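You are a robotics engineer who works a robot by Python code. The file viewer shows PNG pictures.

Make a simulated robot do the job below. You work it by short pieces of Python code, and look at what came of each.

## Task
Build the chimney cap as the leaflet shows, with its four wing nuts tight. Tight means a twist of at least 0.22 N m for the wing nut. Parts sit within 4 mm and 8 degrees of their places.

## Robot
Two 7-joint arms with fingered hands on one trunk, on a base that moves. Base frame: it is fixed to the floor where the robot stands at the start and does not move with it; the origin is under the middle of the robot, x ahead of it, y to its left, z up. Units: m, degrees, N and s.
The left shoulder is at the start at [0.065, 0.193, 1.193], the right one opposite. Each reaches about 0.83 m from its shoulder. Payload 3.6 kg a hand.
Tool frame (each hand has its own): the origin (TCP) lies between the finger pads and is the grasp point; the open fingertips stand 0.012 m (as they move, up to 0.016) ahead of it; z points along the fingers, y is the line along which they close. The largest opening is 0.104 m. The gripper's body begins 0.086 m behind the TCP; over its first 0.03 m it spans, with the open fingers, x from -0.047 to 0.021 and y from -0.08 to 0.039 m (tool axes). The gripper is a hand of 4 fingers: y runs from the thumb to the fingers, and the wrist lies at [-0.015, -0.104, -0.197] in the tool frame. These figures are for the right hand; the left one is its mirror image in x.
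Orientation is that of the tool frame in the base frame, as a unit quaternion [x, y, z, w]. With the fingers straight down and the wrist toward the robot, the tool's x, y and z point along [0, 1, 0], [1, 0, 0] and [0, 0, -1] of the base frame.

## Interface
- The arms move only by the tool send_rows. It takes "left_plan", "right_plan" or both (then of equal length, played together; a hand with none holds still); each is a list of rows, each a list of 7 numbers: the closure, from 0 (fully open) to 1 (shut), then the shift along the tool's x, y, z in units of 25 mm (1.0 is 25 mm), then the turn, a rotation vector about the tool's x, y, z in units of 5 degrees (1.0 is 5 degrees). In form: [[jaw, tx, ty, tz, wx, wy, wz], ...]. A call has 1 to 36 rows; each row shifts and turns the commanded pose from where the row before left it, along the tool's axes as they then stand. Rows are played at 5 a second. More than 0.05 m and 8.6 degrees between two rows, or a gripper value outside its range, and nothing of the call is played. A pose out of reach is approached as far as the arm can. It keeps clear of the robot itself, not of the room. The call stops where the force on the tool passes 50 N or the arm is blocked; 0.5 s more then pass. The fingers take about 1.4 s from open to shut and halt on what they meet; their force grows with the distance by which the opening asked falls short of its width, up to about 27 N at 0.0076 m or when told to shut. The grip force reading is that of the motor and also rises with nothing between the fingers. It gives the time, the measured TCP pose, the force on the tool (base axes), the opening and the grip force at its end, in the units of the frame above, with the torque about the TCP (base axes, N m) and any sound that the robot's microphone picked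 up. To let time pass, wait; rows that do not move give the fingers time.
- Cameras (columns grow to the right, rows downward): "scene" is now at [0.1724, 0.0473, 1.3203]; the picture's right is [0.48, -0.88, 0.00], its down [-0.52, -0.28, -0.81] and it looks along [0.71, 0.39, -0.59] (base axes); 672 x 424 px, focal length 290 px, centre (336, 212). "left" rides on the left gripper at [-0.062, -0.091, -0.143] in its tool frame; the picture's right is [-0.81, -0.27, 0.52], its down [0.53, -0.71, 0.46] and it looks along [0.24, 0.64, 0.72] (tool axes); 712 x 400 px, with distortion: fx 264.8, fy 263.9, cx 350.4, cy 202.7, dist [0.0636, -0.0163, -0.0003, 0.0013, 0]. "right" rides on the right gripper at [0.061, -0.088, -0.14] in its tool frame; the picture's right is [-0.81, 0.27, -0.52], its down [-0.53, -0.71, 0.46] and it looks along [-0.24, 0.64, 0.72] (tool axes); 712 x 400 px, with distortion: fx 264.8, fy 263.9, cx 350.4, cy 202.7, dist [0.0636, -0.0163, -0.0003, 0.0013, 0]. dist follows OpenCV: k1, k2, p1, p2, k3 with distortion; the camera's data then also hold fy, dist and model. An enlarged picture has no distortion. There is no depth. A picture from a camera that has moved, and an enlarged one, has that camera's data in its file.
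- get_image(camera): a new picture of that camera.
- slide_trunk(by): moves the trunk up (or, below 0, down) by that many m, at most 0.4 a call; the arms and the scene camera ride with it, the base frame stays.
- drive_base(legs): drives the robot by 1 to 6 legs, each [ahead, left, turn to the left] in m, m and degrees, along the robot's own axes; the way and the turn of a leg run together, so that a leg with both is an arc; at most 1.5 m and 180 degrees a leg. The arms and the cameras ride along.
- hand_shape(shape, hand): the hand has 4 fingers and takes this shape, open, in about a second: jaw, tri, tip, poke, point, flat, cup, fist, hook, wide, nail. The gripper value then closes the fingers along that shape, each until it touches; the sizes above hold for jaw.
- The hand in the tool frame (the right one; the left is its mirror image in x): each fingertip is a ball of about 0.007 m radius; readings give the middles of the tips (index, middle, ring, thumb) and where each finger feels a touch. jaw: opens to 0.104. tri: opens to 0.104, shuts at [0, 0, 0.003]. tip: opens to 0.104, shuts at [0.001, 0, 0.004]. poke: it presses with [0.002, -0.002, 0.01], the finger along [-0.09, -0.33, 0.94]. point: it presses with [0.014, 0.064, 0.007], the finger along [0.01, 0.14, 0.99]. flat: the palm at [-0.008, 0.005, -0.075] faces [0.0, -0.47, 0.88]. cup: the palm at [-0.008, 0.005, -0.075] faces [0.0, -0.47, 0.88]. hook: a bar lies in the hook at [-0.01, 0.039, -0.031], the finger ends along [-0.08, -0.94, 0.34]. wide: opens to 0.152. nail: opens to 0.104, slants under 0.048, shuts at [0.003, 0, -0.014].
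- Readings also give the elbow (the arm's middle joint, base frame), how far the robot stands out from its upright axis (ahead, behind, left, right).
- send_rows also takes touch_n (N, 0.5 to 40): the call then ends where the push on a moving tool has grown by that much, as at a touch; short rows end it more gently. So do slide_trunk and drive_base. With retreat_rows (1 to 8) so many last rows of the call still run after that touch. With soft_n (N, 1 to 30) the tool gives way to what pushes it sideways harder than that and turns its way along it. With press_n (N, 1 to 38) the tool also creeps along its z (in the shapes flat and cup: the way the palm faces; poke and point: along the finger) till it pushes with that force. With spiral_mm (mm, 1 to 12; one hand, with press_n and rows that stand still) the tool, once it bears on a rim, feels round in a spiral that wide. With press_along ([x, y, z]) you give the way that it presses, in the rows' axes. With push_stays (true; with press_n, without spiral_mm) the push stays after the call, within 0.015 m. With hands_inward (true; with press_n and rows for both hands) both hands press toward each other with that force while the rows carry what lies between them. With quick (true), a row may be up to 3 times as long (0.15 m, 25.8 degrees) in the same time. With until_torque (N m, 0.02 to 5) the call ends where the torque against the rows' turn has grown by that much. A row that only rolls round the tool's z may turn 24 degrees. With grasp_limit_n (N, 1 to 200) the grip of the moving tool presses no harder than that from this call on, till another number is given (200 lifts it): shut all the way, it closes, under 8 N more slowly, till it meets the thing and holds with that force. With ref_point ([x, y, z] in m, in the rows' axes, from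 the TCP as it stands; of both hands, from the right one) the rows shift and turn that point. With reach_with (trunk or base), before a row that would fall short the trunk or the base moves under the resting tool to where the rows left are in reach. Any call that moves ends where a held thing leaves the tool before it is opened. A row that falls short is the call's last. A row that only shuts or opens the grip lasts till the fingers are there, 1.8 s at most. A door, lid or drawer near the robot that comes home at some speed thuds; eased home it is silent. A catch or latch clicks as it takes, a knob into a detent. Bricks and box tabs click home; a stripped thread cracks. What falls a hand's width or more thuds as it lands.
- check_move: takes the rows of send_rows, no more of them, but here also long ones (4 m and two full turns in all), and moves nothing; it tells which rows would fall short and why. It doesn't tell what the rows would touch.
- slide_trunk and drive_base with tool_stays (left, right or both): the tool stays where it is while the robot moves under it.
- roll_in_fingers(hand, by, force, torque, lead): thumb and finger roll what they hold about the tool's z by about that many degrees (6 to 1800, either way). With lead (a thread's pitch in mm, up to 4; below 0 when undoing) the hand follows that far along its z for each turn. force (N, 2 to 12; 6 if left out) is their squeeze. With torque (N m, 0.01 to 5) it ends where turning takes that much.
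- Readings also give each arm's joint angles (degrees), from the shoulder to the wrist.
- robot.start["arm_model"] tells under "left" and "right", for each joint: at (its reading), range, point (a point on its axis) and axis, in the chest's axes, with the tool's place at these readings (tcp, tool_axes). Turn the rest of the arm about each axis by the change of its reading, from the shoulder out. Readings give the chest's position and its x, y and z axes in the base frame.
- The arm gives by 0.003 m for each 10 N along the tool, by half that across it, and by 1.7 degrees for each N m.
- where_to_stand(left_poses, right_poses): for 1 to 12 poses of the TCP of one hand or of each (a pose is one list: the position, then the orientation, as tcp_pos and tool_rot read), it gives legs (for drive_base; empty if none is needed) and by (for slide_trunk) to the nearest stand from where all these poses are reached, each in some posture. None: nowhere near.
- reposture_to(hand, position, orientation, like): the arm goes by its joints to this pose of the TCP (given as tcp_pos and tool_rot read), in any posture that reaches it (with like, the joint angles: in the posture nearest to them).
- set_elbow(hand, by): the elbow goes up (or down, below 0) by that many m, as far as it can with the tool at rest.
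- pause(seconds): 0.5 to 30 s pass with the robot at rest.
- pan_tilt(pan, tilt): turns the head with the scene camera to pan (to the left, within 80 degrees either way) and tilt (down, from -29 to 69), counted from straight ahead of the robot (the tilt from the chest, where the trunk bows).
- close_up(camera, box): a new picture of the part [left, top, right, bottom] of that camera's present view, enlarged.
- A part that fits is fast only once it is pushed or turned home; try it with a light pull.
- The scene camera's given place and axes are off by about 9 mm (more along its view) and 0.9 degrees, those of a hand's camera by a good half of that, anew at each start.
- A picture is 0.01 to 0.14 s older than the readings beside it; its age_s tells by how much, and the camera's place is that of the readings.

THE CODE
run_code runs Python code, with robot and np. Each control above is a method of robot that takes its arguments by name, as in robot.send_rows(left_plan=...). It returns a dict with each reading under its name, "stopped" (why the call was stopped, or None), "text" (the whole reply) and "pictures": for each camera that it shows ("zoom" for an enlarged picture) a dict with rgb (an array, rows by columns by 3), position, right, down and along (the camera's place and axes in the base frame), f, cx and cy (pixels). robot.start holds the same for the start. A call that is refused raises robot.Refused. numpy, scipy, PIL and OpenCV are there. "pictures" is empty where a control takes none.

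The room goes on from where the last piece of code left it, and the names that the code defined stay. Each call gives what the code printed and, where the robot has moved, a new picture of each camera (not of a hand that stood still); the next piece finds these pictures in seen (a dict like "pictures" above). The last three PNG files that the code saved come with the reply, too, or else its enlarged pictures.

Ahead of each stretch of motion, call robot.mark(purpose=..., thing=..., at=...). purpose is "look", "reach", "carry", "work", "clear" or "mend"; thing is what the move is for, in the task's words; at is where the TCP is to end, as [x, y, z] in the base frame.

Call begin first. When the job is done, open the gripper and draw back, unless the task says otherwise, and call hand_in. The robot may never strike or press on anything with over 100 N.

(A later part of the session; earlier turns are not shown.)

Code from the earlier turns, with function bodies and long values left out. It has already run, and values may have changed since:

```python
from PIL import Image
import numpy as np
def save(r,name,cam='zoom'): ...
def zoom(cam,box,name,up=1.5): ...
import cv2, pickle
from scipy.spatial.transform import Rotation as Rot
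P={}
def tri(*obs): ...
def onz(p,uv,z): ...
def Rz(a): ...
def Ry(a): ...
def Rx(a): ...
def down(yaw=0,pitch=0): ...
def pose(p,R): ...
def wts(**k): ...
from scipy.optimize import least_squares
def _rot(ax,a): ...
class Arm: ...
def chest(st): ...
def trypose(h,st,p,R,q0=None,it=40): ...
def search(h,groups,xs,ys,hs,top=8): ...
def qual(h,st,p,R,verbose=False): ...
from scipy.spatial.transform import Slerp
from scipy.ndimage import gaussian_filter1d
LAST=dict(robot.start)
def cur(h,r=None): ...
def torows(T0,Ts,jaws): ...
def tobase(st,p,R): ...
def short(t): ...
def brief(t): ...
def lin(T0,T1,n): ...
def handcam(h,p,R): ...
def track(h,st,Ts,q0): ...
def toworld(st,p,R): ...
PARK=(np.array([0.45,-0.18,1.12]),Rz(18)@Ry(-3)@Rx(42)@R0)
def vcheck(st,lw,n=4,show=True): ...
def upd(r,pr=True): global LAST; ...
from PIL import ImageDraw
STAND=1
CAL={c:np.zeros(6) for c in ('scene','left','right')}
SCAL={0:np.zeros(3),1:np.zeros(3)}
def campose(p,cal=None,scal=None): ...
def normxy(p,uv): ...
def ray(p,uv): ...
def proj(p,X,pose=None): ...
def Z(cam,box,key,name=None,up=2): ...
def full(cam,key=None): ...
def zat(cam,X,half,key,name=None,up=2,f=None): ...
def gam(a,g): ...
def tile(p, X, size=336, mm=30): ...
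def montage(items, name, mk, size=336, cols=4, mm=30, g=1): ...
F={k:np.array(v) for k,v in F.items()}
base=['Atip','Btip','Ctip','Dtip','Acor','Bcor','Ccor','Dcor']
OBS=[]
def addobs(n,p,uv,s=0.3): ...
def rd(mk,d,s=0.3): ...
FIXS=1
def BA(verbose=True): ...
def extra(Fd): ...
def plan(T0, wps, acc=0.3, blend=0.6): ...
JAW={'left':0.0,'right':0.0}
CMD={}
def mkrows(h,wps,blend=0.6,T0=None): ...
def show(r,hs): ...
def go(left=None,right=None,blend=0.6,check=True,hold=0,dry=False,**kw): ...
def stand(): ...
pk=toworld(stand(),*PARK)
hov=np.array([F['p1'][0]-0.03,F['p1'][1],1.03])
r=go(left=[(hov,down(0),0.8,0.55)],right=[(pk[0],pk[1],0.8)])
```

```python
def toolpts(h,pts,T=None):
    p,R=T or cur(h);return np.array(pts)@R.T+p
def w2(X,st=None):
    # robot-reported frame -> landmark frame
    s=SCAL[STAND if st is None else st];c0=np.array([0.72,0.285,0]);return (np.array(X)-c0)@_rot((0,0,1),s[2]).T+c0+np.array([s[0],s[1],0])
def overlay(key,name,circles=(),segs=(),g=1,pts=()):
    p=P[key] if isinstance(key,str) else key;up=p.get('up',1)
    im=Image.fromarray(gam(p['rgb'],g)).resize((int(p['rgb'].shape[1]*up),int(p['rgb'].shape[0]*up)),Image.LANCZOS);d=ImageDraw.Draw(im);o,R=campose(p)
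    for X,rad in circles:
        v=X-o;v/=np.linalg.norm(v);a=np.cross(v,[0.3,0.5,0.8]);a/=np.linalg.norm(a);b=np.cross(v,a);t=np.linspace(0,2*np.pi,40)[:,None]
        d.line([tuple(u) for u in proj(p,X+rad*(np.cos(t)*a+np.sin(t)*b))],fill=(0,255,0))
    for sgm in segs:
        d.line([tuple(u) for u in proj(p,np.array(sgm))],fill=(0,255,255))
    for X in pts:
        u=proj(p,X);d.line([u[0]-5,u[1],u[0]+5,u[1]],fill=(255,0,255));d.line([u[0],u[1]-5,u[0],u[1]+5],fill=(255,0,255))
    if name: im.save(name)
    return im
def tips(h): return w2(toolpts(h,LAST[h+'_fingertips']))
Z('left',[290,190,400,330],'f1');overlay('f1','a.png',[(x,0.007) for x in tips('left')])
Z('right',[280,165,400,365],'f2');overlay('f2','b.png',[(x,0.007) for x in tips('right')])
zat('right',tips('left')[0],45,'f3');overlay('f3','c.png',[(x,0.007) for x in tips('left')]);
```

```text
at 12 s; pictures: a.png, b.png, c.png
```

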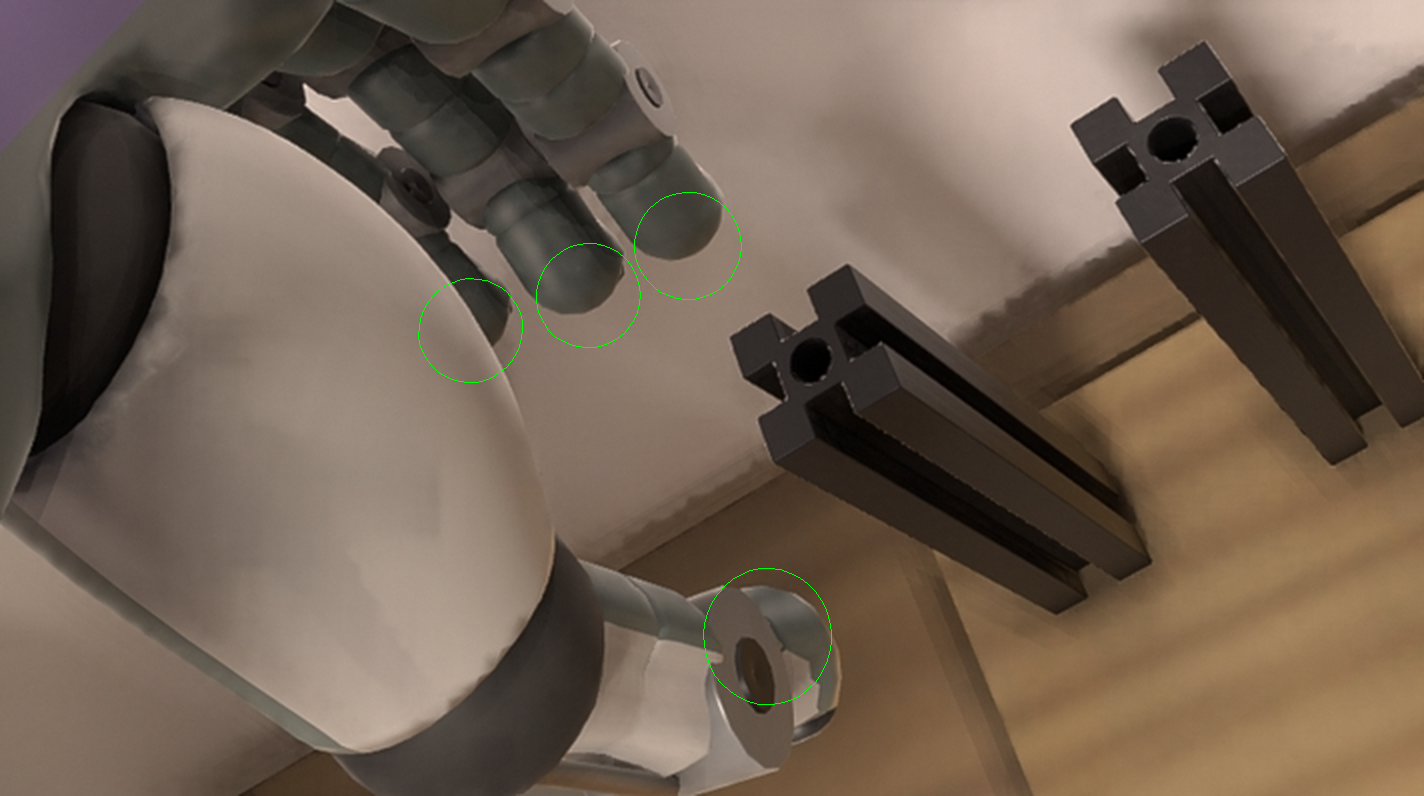

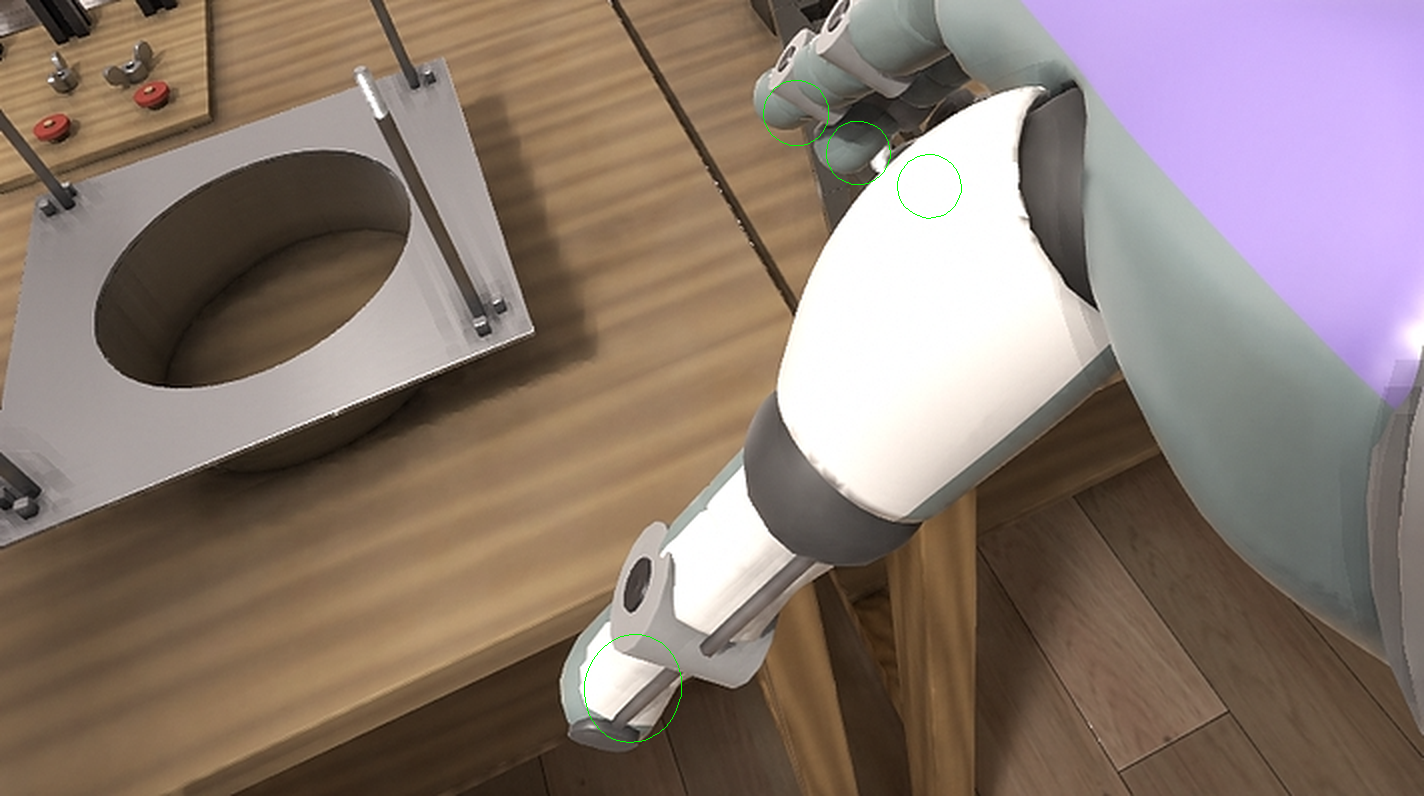

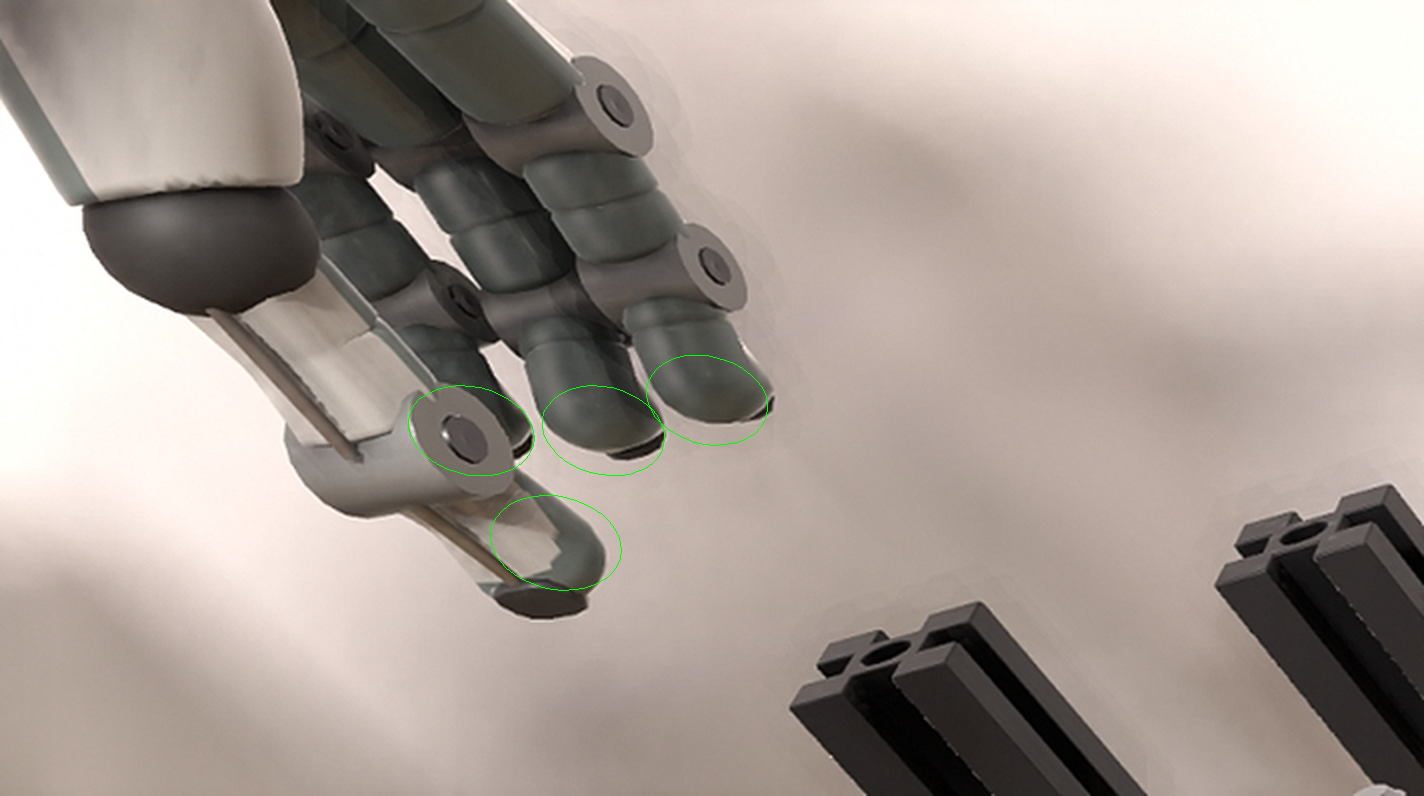

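```python
def BA2(useF=True,useV=True,sv=(0.0003,0.0006)):
    names=sorted({o[0] for o in OBS});cams=list(CAL);sts=[s for s in SCAL if s!=FIXS]
    vk=[(o[1]['cam'],)+tuple(np.round(o[1]['position'],4)) for o in OBS];views=sorted(set(vk));vi=np.array([views.index(k) for k in vk])
    x0=np.concatenate([CAL[c] for c in cams]+[SCAL[s] for s in sts]+[F[n] for n in names]+[np.zeros(3),np.zeros(6*len(views))])
    On=np.array([o[1]['position'] for o in OBS]);Rn=np.array([Rot.from_matrix(np.array([o[1]['right'],o[1]['down'],o[1]['along']]).T).as_matrix() for o in OBS])
    ci=np.array([cams.index(o[1]['cam']) for o in OBS]);si=np.array([sts.index(o[1]['stand']) if o[1]['stand'] in sts else len(sts) for o in OBS]);ni=np.array([names.index(o[0]) for o in OBS])
    xy=np.array([o[2] for o in OBS]);sg=np.array([o[3] for o in OBS]);F0=np.array([F[n] for n in names]);c0=np.array([0.72,0.285,0])
    pri=np.array([[0.005,0.005,0.01]+[0.01]*3 if c=='scene' else [0.003,0.003,0.006]+[0.006]*3 for c in cams]);a=18+3*len(sts);b=a+3*len(names)
    def un(x): return x[:18].reshape(3,6),np.vstack([x[18:a].reshape(-1,3),SCAL[FIXS]]),x[a:b].reshape(-1,3),x[b:b+3],x[b+3:].reshape(-1,6)
    def err(x):
        C,Sx,X,fs,V=un(x)
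        o=On+np.einsum('nij,nj->ni',Rn,C[ci,:3]+V[vi,:3]);R=Rn@Rot.from_rotvec(C[ci,3:]+V[vi,3:]).as_matrix()
        Q=Rot.from_rotvec(np.c_[np.zeros((len(Sx),2)),Sx[:,2]]).as_matrix()[si]
        o=np.einsum('nij,nj->ni',Q,o-c0)+c0+np.c_[Sx[si,:2],np.zeros(len(si))];R=Q@R
        q=np.einsum('nji,nj->ni',R,X[ni]-o)
        return (q[:,:2]*(1+fs[ci,None])-xy*q[:,2:])*1000
    def res(x):
        C,Sx,X,fs,V=un(x)
        return np.r_[(err(x)/sg[:,None]).ravel(),(C/pri).ravel(),(Sx[:-1]/[0.02,0.02,0.02]).ravel(),((X-F0)/0.05).ravel(),extra(dict(zip(names,X))),fs/(0.015 if useF else 1e-6),(V/(np.repeat(sv,3) if useV else 1e-6)).ravel()]
    s=least_squares(res,x0,x_scale=0.001);C,Sx,X,fs,V=un(s.x);e=err(s.x)
    print('cost',round(s.cost,1),'rms',np.sqrt((e[sg<=0.5]**2).mean()).round(2),'fs',fs,'stand',Sx[:-1]*1000)
    for c,v in zip(cams,C):print('  ',c,(v[:3]*1000).round(1),np.degrees(v[3:]).round(2))
    if useV:
        for k,v in zip(views,V):print('     ',k[0],np.array(k[1:]),(v[:3]*1000).round(1),np.degrees(v[3:]).round(2))
    D=dict(zip(names,X));print('  ',*[f'{n} {D[n]}' for n in ('Atip','Ctip','Acor','p1','p4')])
BA2(False,False);BA2(True,False);BA2(False,True);BA2(True,True)
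```

```text
cost 124.9 rms 0.36 fs [-0.  0.  0.] stand [[ 1.1381 -1.0864  0.6464]]
   scene [ 2.2 -2.7 10.4] [ 0.49  0.45 -0.03]
   left [ 4.6 -7.3 -3.6] [ 0.02  0.04 -0.04]
   right [ -0.3  -1.5 -16.8] [-0.07  0.63 -0.04]
   Atip [0.6166 0.3709 1.0573] Ctip [0.8089 0.183  1.0571] Acor [0.5968 0.3899 0.9158] p1 [1.1084 0.5544 0.9812] p4 [1.1112 0.36   0.9812]
cost 90.9 rms 0.3 fs [-0.001   0.0086  0.013 ] stand [[1.8286 0.567  0.9626]]
   scene [ 1.2 -1.8 11.9] [0.45 0.58 0.04]
   left [ 5.6 -5.6 -6. ] [0.21 0.13 0.04]
   right [  0.4  -0.2 -19.9] [-0.05  0.41  0.01]
   Atip [0.6163 0.3716 1.0565] Ctip [0.8077 0.1836 1.0563] Acor [0.5965 0.3905 0.9154] p1 [1.1072 0.5534 0.9804] p4 [1.1093 0.3594 0.9804]
cost 42.7 rms 0.14 fs [0. 0. 0.] stand [[-0.6984 -0.9662  1.492 ]]
   scene [ 3.8 -0.8 10.1] [ 0.51  0.4  -0.  ]
   left [ 4.9 -6.4 -3.7] [0.09 0.1  0.01]
   right [  2.3  -0.6 -16.4] [-0.22  0.46 -0.04]
      left [0.3273 0.3713 1.3458] [-0.1  0.2  0.2] [-0.02 -0.01  0.01]
      left [0.788  0.5214 1.3455] [ 0.1 -0.3 -0.2] [ 0.02  0.01 -0.01]
      left [0.9899 0.4911 1.1752] [-0.   0.  -0.1] [-0. -0.  0.]
      right [0.2671 0.0539 1.2618] [-0.1  0.1 -0.1] [-0.01 -0.03 -0.01]
      right [0.2847 0.1331 1.2592] [ 0.3 -0.4  0.3] [0.03 0.07 0.  ]
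      right [0.4899 0.3947 1.2622] [-0.2  0.3 -0.3] [-0.03 -0.04  0.01]
      scene [0.1724 0.0473 1.3203] [ 0.3 -0.  -0. ] [-0.    0.04  0.  ]
      scene [0.4345 0.4804 1.3198] [-0.2  0.   0.1] [ 0.01 -0.02  0.  ]
      scene [0.4351 0.4796 1.3172] [-0.1 -0.  -0.1] [-0.01 -0.01 -0.01]
   Atip [0.6157 0.3701 1.0553] Ctip [0.8082 0.1818 1.0553] Acor [0.5956 0.3895 0.9136] p1 [1.1088 0.5545 0.9794] p4 [1.1111 0.3594 0.9795]
cost 41.4 rms 0.15 fs [0.0015 0.0026 0.0031] stand [[-0.3442 -0.5767  1.4082]]
   scene [ 3.4 -0.5  9.8] [ 0.52  0.42 -0.  ]
   left [ 5.1 -5.8 -4.4] [0.14 0.12 0.  ]
   right [  2.   -0.3 -17.1] [-0.18  0.42 -0.03]
      left [0.3273 0.3713 1.3458] [-0.1  0.2  0.2] [-0.02 -0.01  0.01]
      left [0.788  0.5214 1.3455] [ 0.1 -0.3 -0.2] [ 0.02  0.01 -0.01]
      left [0.9899 0.4911 1.1752] [-0.  0. -0.] [-0.  0.  0.]
      right [0.2671 0.0539 1.2618] [-0.1  0.  -0.1] [ 0.   -0.02 -0.01]
      right [0.2847 0.1331 1.2592] [ 0.3 -0.4  0.3] [ 0.03  0.06 -0.  ]
      right [0.4899 0.3947 1.2622] [-0.2  0.3 -0.3] [-0.03 -0.04  0.01]
      scene [0.1724 0.0473 1.3203] [ 0.3 -0.  -0. ] [-0.    0.04  0.  ]
      scene [0.4345 0.4804 1.3198] [-0.2  0.   0.1] [ 0.01 -0.02  0.  ]
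      scene [0.4351 0.4796 1.3172] [-0.1 -0.  -0.1] [-0.01 -0.01 -0.01]
   Atip [0.6156 0.3705 1.0552] Ctip [0.808  0.1822 1.0552] Acor [0.5956 0.3898 0.9137] p1 [1.1081 0.5543 0.9794] p4 [1.1104 0.3595 0.9795]
at 12 s; pictures: none, as the robot has not moved
```

```python
VC={}
def vkey(p): return (p['cam'],)+tuple(np.round(p['position'],4))
def campose(p):
    R=Rot.from_matrix(np.array([p['right'],p['down'],p['along']]).T).as_matrix()
    c=CAL[p['cam']]+VC.get(vkey(p),0); o=np.array(p['position'])+R@c[:3]; R=R@Rot.from_rotvec(c[3:]).as_matrix()
    s=SCAL.get(p['stand'],np.zeros(3)); Q=_rot((0,0,1),s[2]); c0=np.array([0.72,0.285,0])
    return Q@(o-c0)+c0+np.array([s[0],s[1],0]),Q@R
def BA(sv=(0.0003,0.0006),ss=(0.002,0.002,0.002),only=None):
    names=sorted({o[0] for o in OBS});cams=list(CAL);sts=[s for s in SCAL if s!=FIXS]
    vk=[vkey(o[1]) for o in OBS];views=sorted(set(vk));vi=np.array([views.index(k) for k in vk])
    x0=np.concatenate([CAL[c] for c in cams]+[SCAL[s] for s in sts]+[F[n] for n in names]+[VC.get(k,np.zeros(6)) for k in views])
    On=np.array([o[1]['position'] for o in OBS]);Rn=np.array([Rot.from_matrix(np.array([o[1]['right'],o[1]['down'],o[1]['along']]).T).as_matrix() for o in OBS])
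    ci=np.array([cams.index(o[1]['cam']) for o in OBS]);si=np.array([sts.index(o[1]['stand']) if o[1]['stand'] in sts else len(sts) for o in OBS]);ni=np.array([names.index(o[0]) for o in OBS])
    xy=np.array([o[2] for o in OBS]);sg=np.array([o[3] for o in OBS]);F0=np.array([F[n] for n in names]);c0=np.array([0.72,0.285,0])
    pri=np.array([[0.005,0.005,0.012]+[0.01]*3 if c=='scene' else [0.004,0.004,0.01]+[0.006]*3 for c in cams]);a=18+3*len(sts);b=a+3*len(names)
    def un(x): return x[:18].reshape(3,6),np.vstack([x[18:a].reshape(-1,3),SCAL[FIXS]]),x[a:b].reshape(-1,3),x[b:].reshape(-1,6)
    def err(x):
        C,Sx,X,V=un(x)
        o=On+np.einsum('nij,nj->ni',Rn,C[ci,:3]+V[vi,:3]);R=Rn@Rot.from_rotvec(C[ci,3:]+V[vi,3:]).as_matrix()
        Q=Rot.from_rotvec(np.c_[np.zeros((len(Sx),2)),Sx[:,2]]).as_matrix()[si]
        o=np.einsum('nij,nj->ni',Q,o-c0)+c0+np.c_[Sx[si,:2],np.zeros(len(si))];R=Q@R
        q=np.einsum('nji,nj->ni',R,X[ni]-o)
        return (q[:,:2]-xy*q[:,2:])*1000
    def res(x):
        C,Sx,X,V=un(x)
        return np.r_[(err(x)/sg[:,None]).ravel(),(C/pri).ravel(),(Sx[:-1]/ss).ravel(),((X-F0)/0.05).ravel(),extra(dict(zip(names,X))),(V/np.repeat(sv,3)).ravel()]
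    s=least_squares(res,x0,x_scale=0.001,loss='soft_l1',f_scale=2.5,max_nfev=30);C,Sx,X,V=un(s.x);e=err(s.x);sd=np.sqrt(np.diag(np.linalg.inv(s.jac.T@s.jac)))*1000
    for c,v in zip(cams,C):CAL[c]=v.copy();print(c,(v[:3]*1000).round(1),np.degrees(v[3:]).round(2),end='; ')
    for k,v in zip(sts,Sx):SCAL[k]=v.copy();print('stand',k,(v[:2]*1000).round(1),np.degrees(v[2]).round(2),end='; ')
    for k,v in zip(views,V):VC[k]=v.copy()
    print('cost',round(s.cost,1),'rms',np.sqrt((e[sg<=0.5]**2).mean()).round(2))
    for i,n in enumerate(names):
        F[n]=X[i].copy()
        if only is None or n in only: print(' ',n,F[n].round(4),sd[a+3*i:][:3].round(1))
    for o,v in zip(OBS,e):
        if np.linalg.norm(v)>2.5*o[3]:print('  big',o[0],o[1]['cam'],o[1]['stand'],v.round(1))
BA()
def totool(h,X,T=None):
    p,R=T or cur(h);return (np.array(X)-p)@R
for n,o in {'PIP':[('t',(575,198)),('f3',(617,105))],'DIP':[('f1',(648,88)),('f3',(716,264))],'thumbIP':[('f1',(753,675)),('f3',(464,438))]}.items():
    X,e=tri(*o);print(n,totool('left',X),e)
for n,uv in {'p1 foot a':(1060,614),'p1 foot b':(1151,563)}.items():
    o,d=ray('f1',uv);t=(F['p1'][0]-0.012-o[0])/d[0];print(n,o+t*d)
for zt in (0.848,0.852): print([onz('t',u,zt) for u in [(635,605),(735,543),(1100,345),(1400,140)]])
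```

```text
scene [ 3.8 -0.8 10. ] [0.51 0.4  0.01]; left [ 5.  -6.7 -3.8] [0.08 0.09 0.03]; right [  2.3  -0.6 -16.5] [-0.23  0.46 -0.02]; stand 0 [-0.7 -0.9] 0.07; cost 37.2 rms 0.14
  Acor [0.5956 0.3895 0.9137] [0.7 0.8 0.9]
  Atip [0.6156 0.3701 1.0554] [0.6 0.8 0.9]
  Bcor [0.5981 0.1596 0.9138] [0.9 0.9 0.9]
  Btip [0.6177 0.1798 1.0553] [0.8 0.9 0.9]
  Ccor [0.828  0.1621 0.9139] [0.9 0.8 0.9]
  Ctip [0.8081 0.1817 1.0554] [0.8 0.8 0.9]
  Dcor [0.8255 0.3922 0.9138] [0.7 0.7 0.9]
  Dtip [0.8061 0.3721 1.0553] [0.7 0.7 1. ]
  hFR [0.8366 0.551  0.8798] [0.6 0.7 1.1]
  hNR [0.6459 0.5481 0.8801] [0.7 0.9 1.1]
  p1 [1.1089 0.5544 0.9795] [0.9 0.6 1.1]
  p2 [1.11   0.4895 0.9791] [1.  0.7 1.1]
  p3 [1.1107 0.4242 0.9792] [1.  0.7 1.2]
  p4 [1.1111 0.3593 0.9796] [0.9 0.7 1.1]
  w1 [0.9689 0.5529 0.8729] [0.8 0.6 1.1]
  w2 [0.9696 0.4878 0.873 ] [0.9 0.6 1.2]
  w3 [0.9702 0.4229 0.8732] [0.9 0.6 1.2]
  w4 [0.9708 0.3578 0.8731] [0.9 0.7 1.1]
PIP [-0.0158  0.0448 -0.0349] [0.0001 0.0001]
DIP [-0.014   0.0395 -0.0104] [0.0003 0.0003]
thumbIP [-0.0081 -0.0375 -0.017 ] [0. 0.]
p1 foot a [1.0969 0.5649 0.8604]
p1 foot b [1.0969 0.5424 0.8622]
[array([1.1635, 0.67  , 0.848 ]), array([1.165 , 0.6215, 0.848 ]), array([1.1606, 0.4697, 0.848 ]), array([1.1705, 0.3566, 0.848 ])]
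[array([1.1614, 0.6678, 0.852 ]), array([1.1629, 0.6198, 0.852 ]), array([1.1586, 0.4699, 0.852 ]), array([1.1683, 0.3581, 0.852 ])]
at 12 s; pictures: none, as the robot has not moved
```

```python
Z('left',[270,60,620,270],'wl');zat('scene',(1.17,0.5,0.96),75,'ws');zat('right',(1.17,0.5,0.96),80,'wr')
def planeimg(key,O,U,V,nu,nv):
    p=dict(P[key]) if isinstance(key,str) else dict(key);p['up']=1
    g=np.array(O)+np.arange(nu)[None,:,None]*np.array(U)+np.arange(nv)[:,None,None]*np.array(V)
    uv=proj(p,g).astype(np.float32);return cv2.remap(p['rgb'],uv[...,0],uv[...,1],cv2.INTER_CUBIC)
rows_=[]
for c in (1.16,1.175,1.19):
    ims=[planeimg(k,(c,0.66,1.06),(0,-0.0008,0),(0,0,-0.0008),440,280) for k in ('wl','ws','wr')]
    ims=[np.clip((i.astype(float)/np.percentile(i,90)-0.45)*420,0,255).astype(np.uint8) for i in ims]
    rows_.append(np.hstack(ims))
im=np.vstack(rows_);im[::70,:,1]=255;im[:,::55,1]=255
Image.fromarray(im).save('a.png')
Z('left',[600,50,712,130],'t2','b.png');Z('right',[270,110,340,150],'t3','c.png');
```

```text
at 12 s; pictures: a.png, b.png, c.png
```

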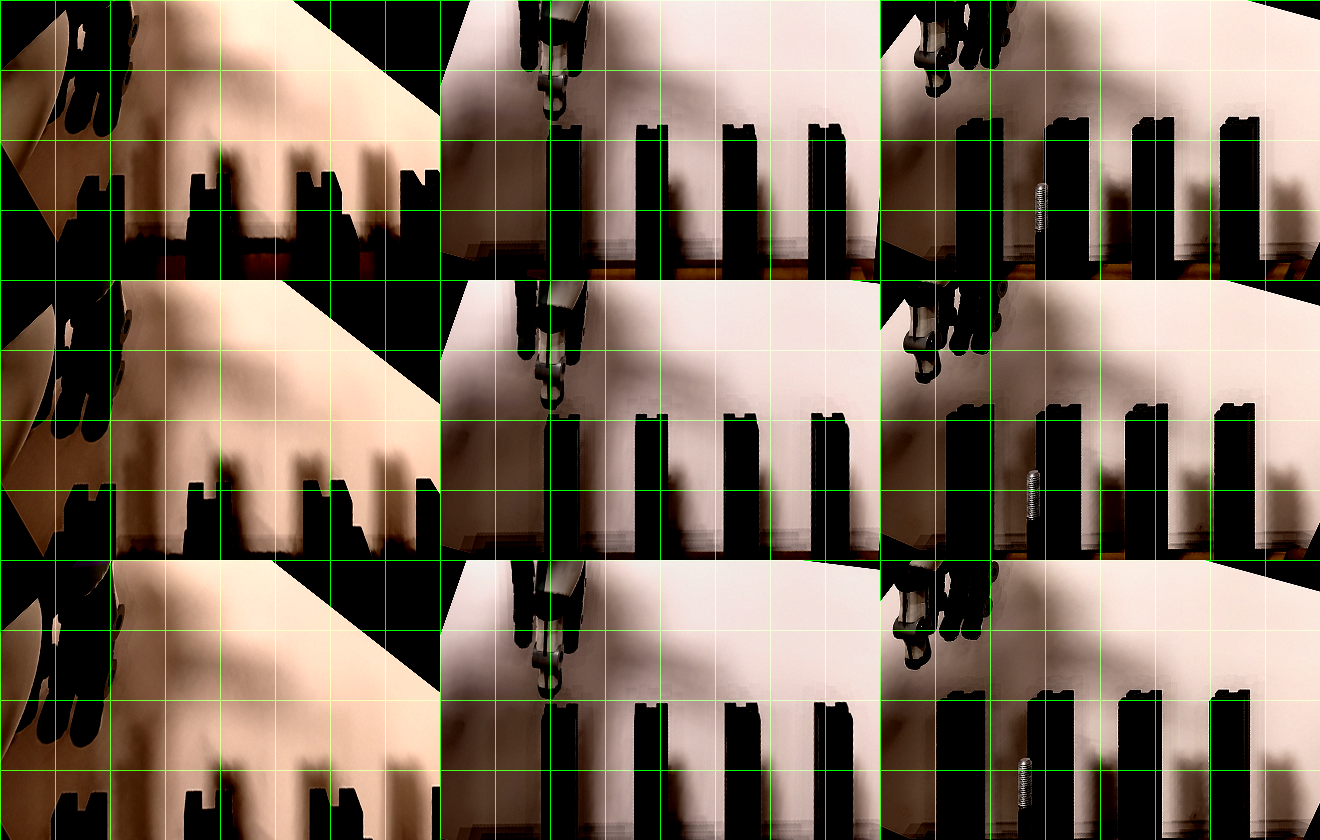

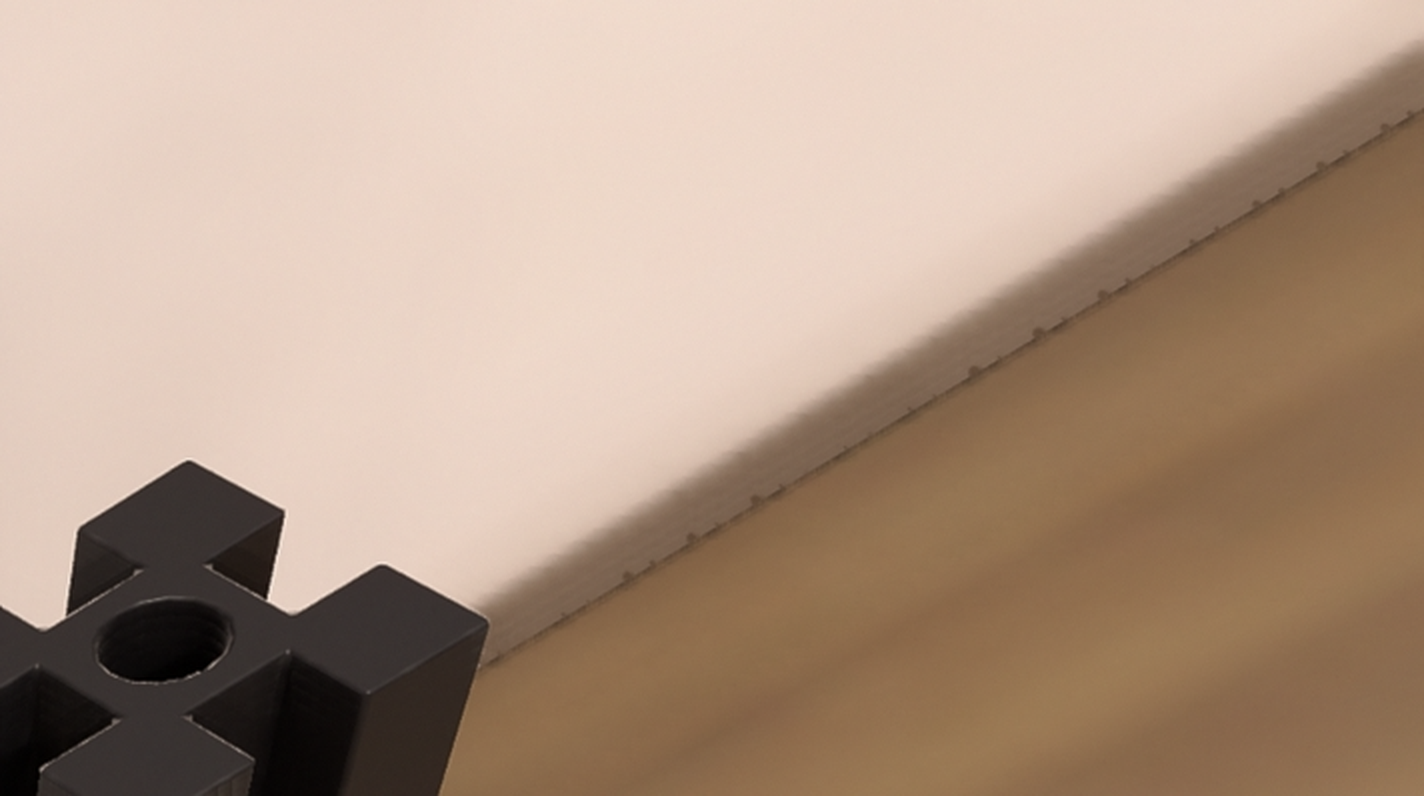

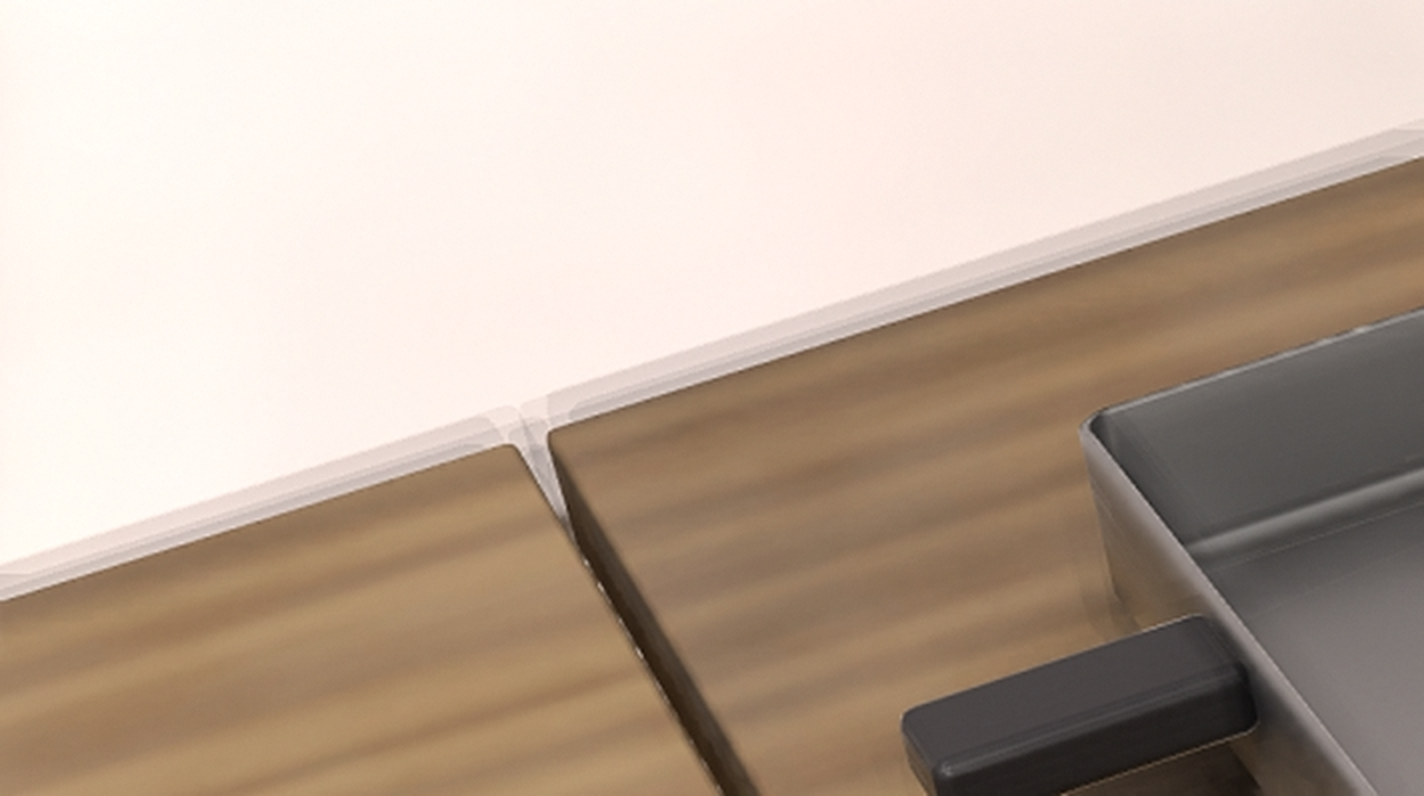

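```python
YAW=0.6
def gp(n,depth=0.022): return F[n]+np.array([0,-0.001,-depth])
g=gp('p1')
robot.mark(purpose='reach',thing='first post',at=g.tolist())
r=go(left=[(g+[0,0,0.05],down(YAW),0.5),(g,down(YAW),0.35)])
def postsegs(c,R,H=0.12,top=True):
    # c: centre of the top face, R: columns x,y,up
    h=0.012;q=[c+R@np.array([a*h,b*h,0]) for a,b in ((1,1),(1,-1),(-1,-1),(-1,1),(1,1))];dz=R[:,2]*H
    return [q,[x-dz for x in q]]+[[x,x-dz] for x in q[:4]]
zat('left',F['p1']-[0,0,0.04],90,'t');overlay('t','a.png',[(x,0.007) for x in tips('left')],postsegs(F['p1'],Rz(YAW)),g=0.8)
zat('right',F['p1']-[0,0,0.03],50,'t');overlay('t','b.png',[(x,0.007) for x in tips('left')],postsegs(F['p1'],Rz(YAW)),g=0.8);
```

```text
left: p [1.1128 0.5527 0.957 ] w 0.0463 grip 0.1 F [0.8, -0.4, 0.0] tq [0.04, -0.01, 0.02] q [51.6, 66.0, -3.1, 71.9, 36.6, -76.3, 40.9] | err mm [ 3.9 -0.7 -0.5] deg [ 0.25 -0.4   0.05]
t 13.6 stopped: None ["left joints allow a turn about the tool's z of: [70.0, -70.0]"]
at 14 s; pictures: scene, left, a.png, b.png
```

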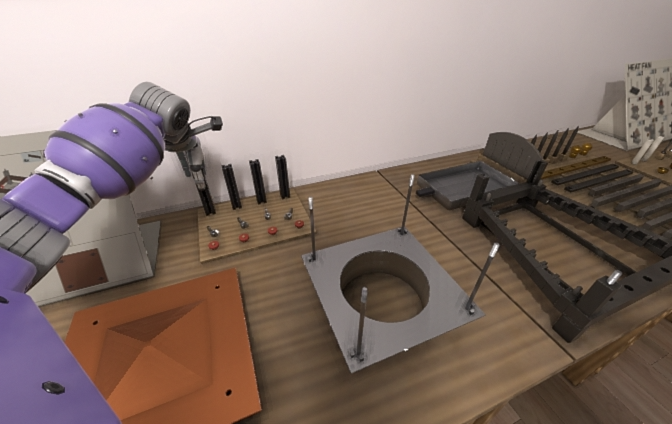

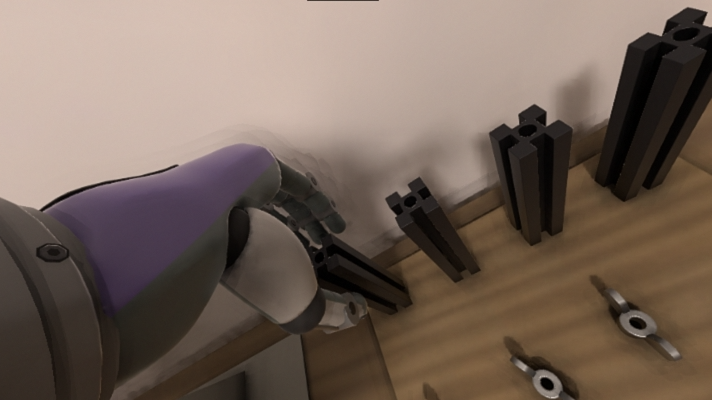

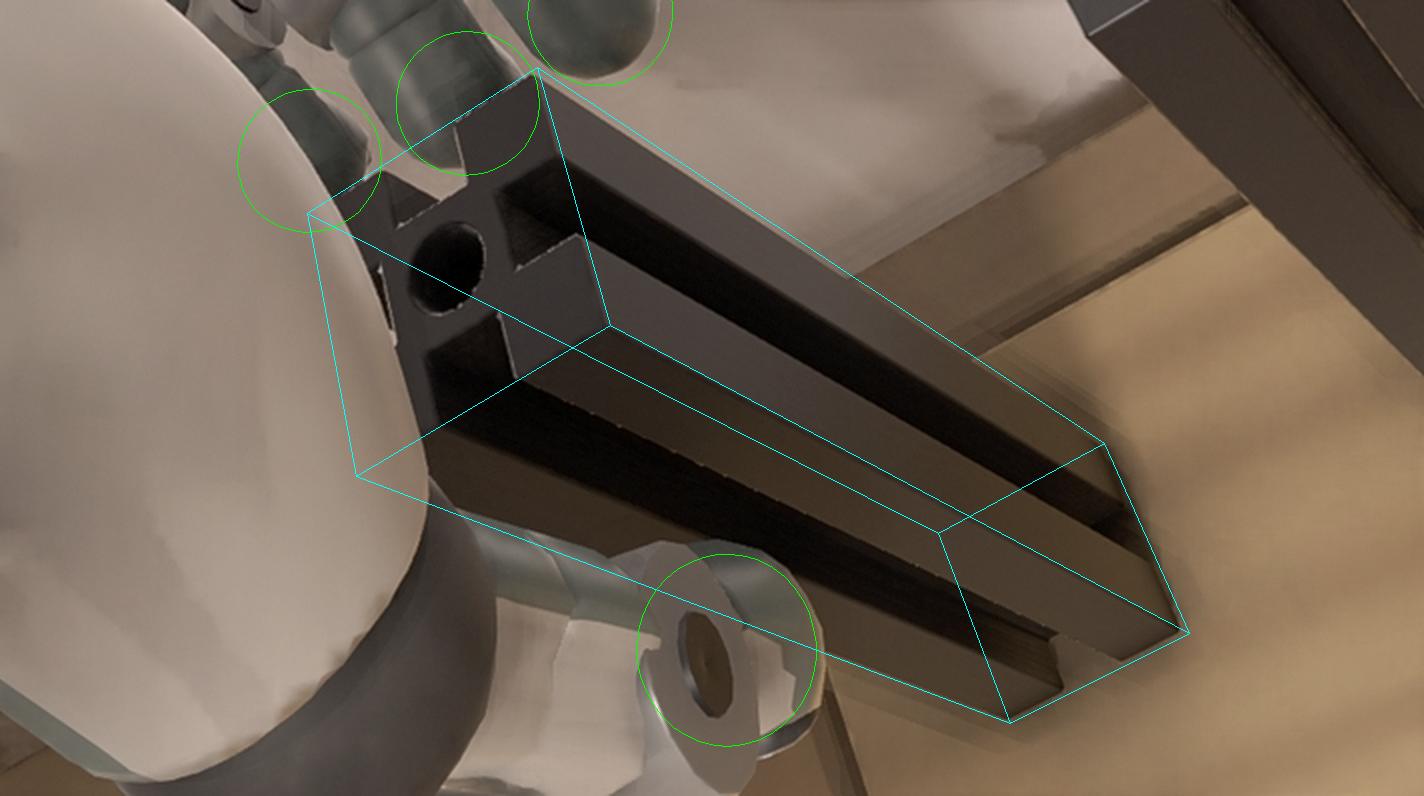

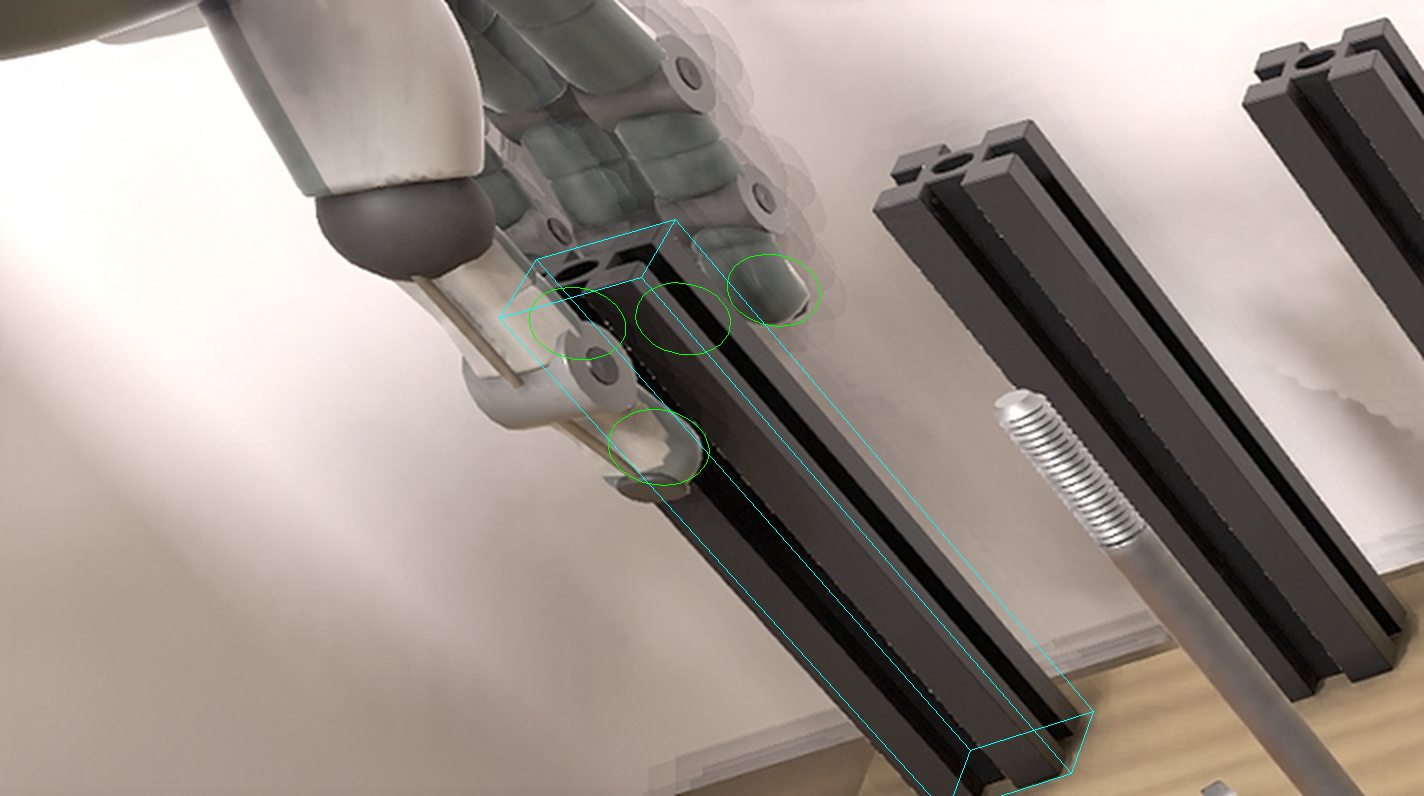

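```python
MOUNT={}
for h in ('left','right'):
    c=robot.start['pictures'][h];p0,Rt=cur(h,robot.start)
    Rc=Rot.from_matrix(np.array([c['right'],c['down'],c['along']]).T).as_matrix()
    MOUNT[h]=(Rt.T@(c['position']-p0),Rt.T@Rc);print(h,MOUNT[h][0])
def camT(h,p=None):
    p=p or full(h);Rc=Rot.from_matrix(np.array([p['right'],p['down'],p['along']]).T).as_matrix();Rt=Rc@MOUNT[h][1].T
    return p['position']-Rt@MOUNT[h][0],Rt
for h in ('left','right'):
    for i in range(2):
        T=camT(h);print(h,T[0],cur(h)[0],np.degrees(Rot.from_matrix(T[1]@cur(h)[1].T).as_rotvec()))
print(P['t']['position'],P['wr']['position'],P['f3']['position'],P['t']['along'],P['wr']['along'])
print(robot.get_image(camera='left').keys())
print(LAST['left_tool_rot'],LAST['left_tcp_pos'],LAST['chest position'])
r=robot.check_move(left_plan=[[0.55,0,0,0,0,0,0]]);print(r['text']);print(tips('left'))
```

```text
left [-0.0632 -0.0921 -0.1445]
right [ 0.0611 -0.0888 -0.1405]
left [1.1133 0.5534 0.9561] [1.1128 0.5527 0.957 ] [-0.0998 -0.0083  0.1008]
left [1.1133 0.5534 0.9561] [1.1128 0.5527 0.957 ] [-0.0998 -0.0083  0.1008]
right [0.391  0.1116 1.119 ] [0.3911 0.1106 1.1193] [ 0.0713 -0.0305  0.2489]
right [0.391  0.1116 1.119 ] [0.3911 0.1106 1.1193] [ 0.0713 -0.0305  0.2489]
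[0.285  0.1332 1.2592] [0.2847 0.1331 1.2592] [0.2847 0.1331 1.2592] [ 0.7235 -0.1837 -0.6654] [ 0.7238 -0.1837 -0.6651]
dict_keys(['stopped', 'text', 'taken', 'pictures'])
[0.703, 0.711, 0.004, 0.001] [1.1128, 0.5527, 0.957] [0.3227, 0.5482, 1.2044]
every row is in reach
left fingertips at the last pose, as now bent (base frame): [[1.142, 0.548, 0.953], [1.141, 0.565, 0.953], [1.142, 0.581, 0.957], [1.08, 0.553, 0.954]]
[[1.1432 0.5475 0.9537]
 [1.1427 0.5641 0.9534]
 [1.1436 0.5803 0.9578]
 [1.0821 0.5528 0.954 ]]
at 14 s; pictures: scene
```

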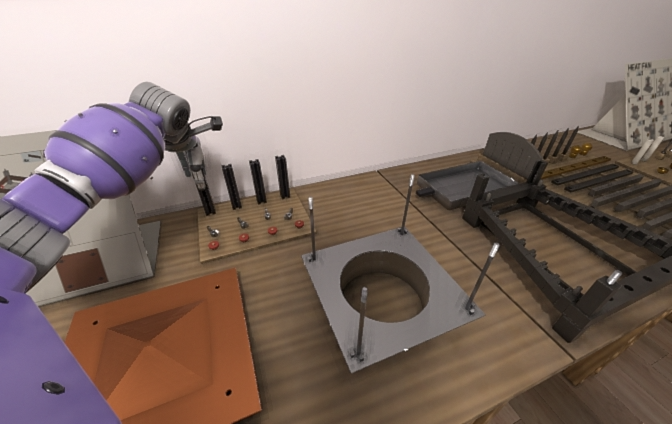

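```python
MS={'left':[],'right':[]}
def addmount(h):
    p=full(h);p0,Rt=cur(h);Rc=Rot.from_matrix(np.array([p['right'],p['down'],p['along']]).T).as_matrix()
    MS[h].append((Rt.T@(p['position']-p0),Rt.T@Rc))
    MOUNT[h]=(np.mean([m[0] for m in MS[h]],0),Rot.from_matrix([m[1] for m in MS[h]]).mean().as_matrix())
for h in MS: MS[h].append(MOUNT[h]);addmount(h)
def est(h):
    a=camT(h);b=cur(h);return 0.65*a[0]+0.35*b[0],Rot.from_matrix([a[1],b[1]]).mean([0.7,0.3]).as_matrix()
def send(h,rows,**kw):
    r=upd(robot.send_rows(**{h+'_plan':rows},**kw),False);JAW[h]=rows[-1][0];show(r,[h]);addmount(h);return r
T=est('left');print(T[0])
rows=torows(T,lin(T,(g,down(YAW)),2),[0.6,0.66])+[[0.7,0,0,0,0,0,0],[1.0,0,0,0,0,0,0]]
r=send('left',rows,grasp_limit_n=15)
print(est('left')[0]-g,LAST['left_fingertips'])
zat('left',F['p1']-[0,0,0.04],90,'t');overlay('t','a.png',[(x,0.007) for x in tips('left')],postsegs(F['p1'],Rz(YAW)),g=0.8);
```

```text
[1.113  0.5529 0.9567]
left: p [1.108  0.555  0.9587] w 0.0184 grip 8.9 F [-0.2, 0.7, -0.9] tq [0.06, -0.01, 0.02] q [50.3, 66.6, -2.4, 73.1, 37.3, -77.2, 41.4] | err mm [-0.9  1.6  1.2] deg [0.32 0.   0.21]
t 15.6 stopped: None ['left_mean force: [0.02, -0.28, 0.09]', 'left_touch: [[-0.0059, 0.0101, 0.004], [0.0114, 0.0098, 0.0044], -, [-0.0005, -0.0122, 0.0015]]', 'right_mean force: [-0.05, 0.25, 0.06]', "left joints allow a turn about the tool's z of: [70.0, -70.0]"]
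[-0.0014  0.0018  0.001 ] [[-0.0058, 0.016, 0.0042], [0.0114, 0.0162, 0.0024], [0.027, 0.0127, 0.0001], [-0.0003, -0.0138, 0.0023]]
at 16 s; pictures: scene, left, a.png
```

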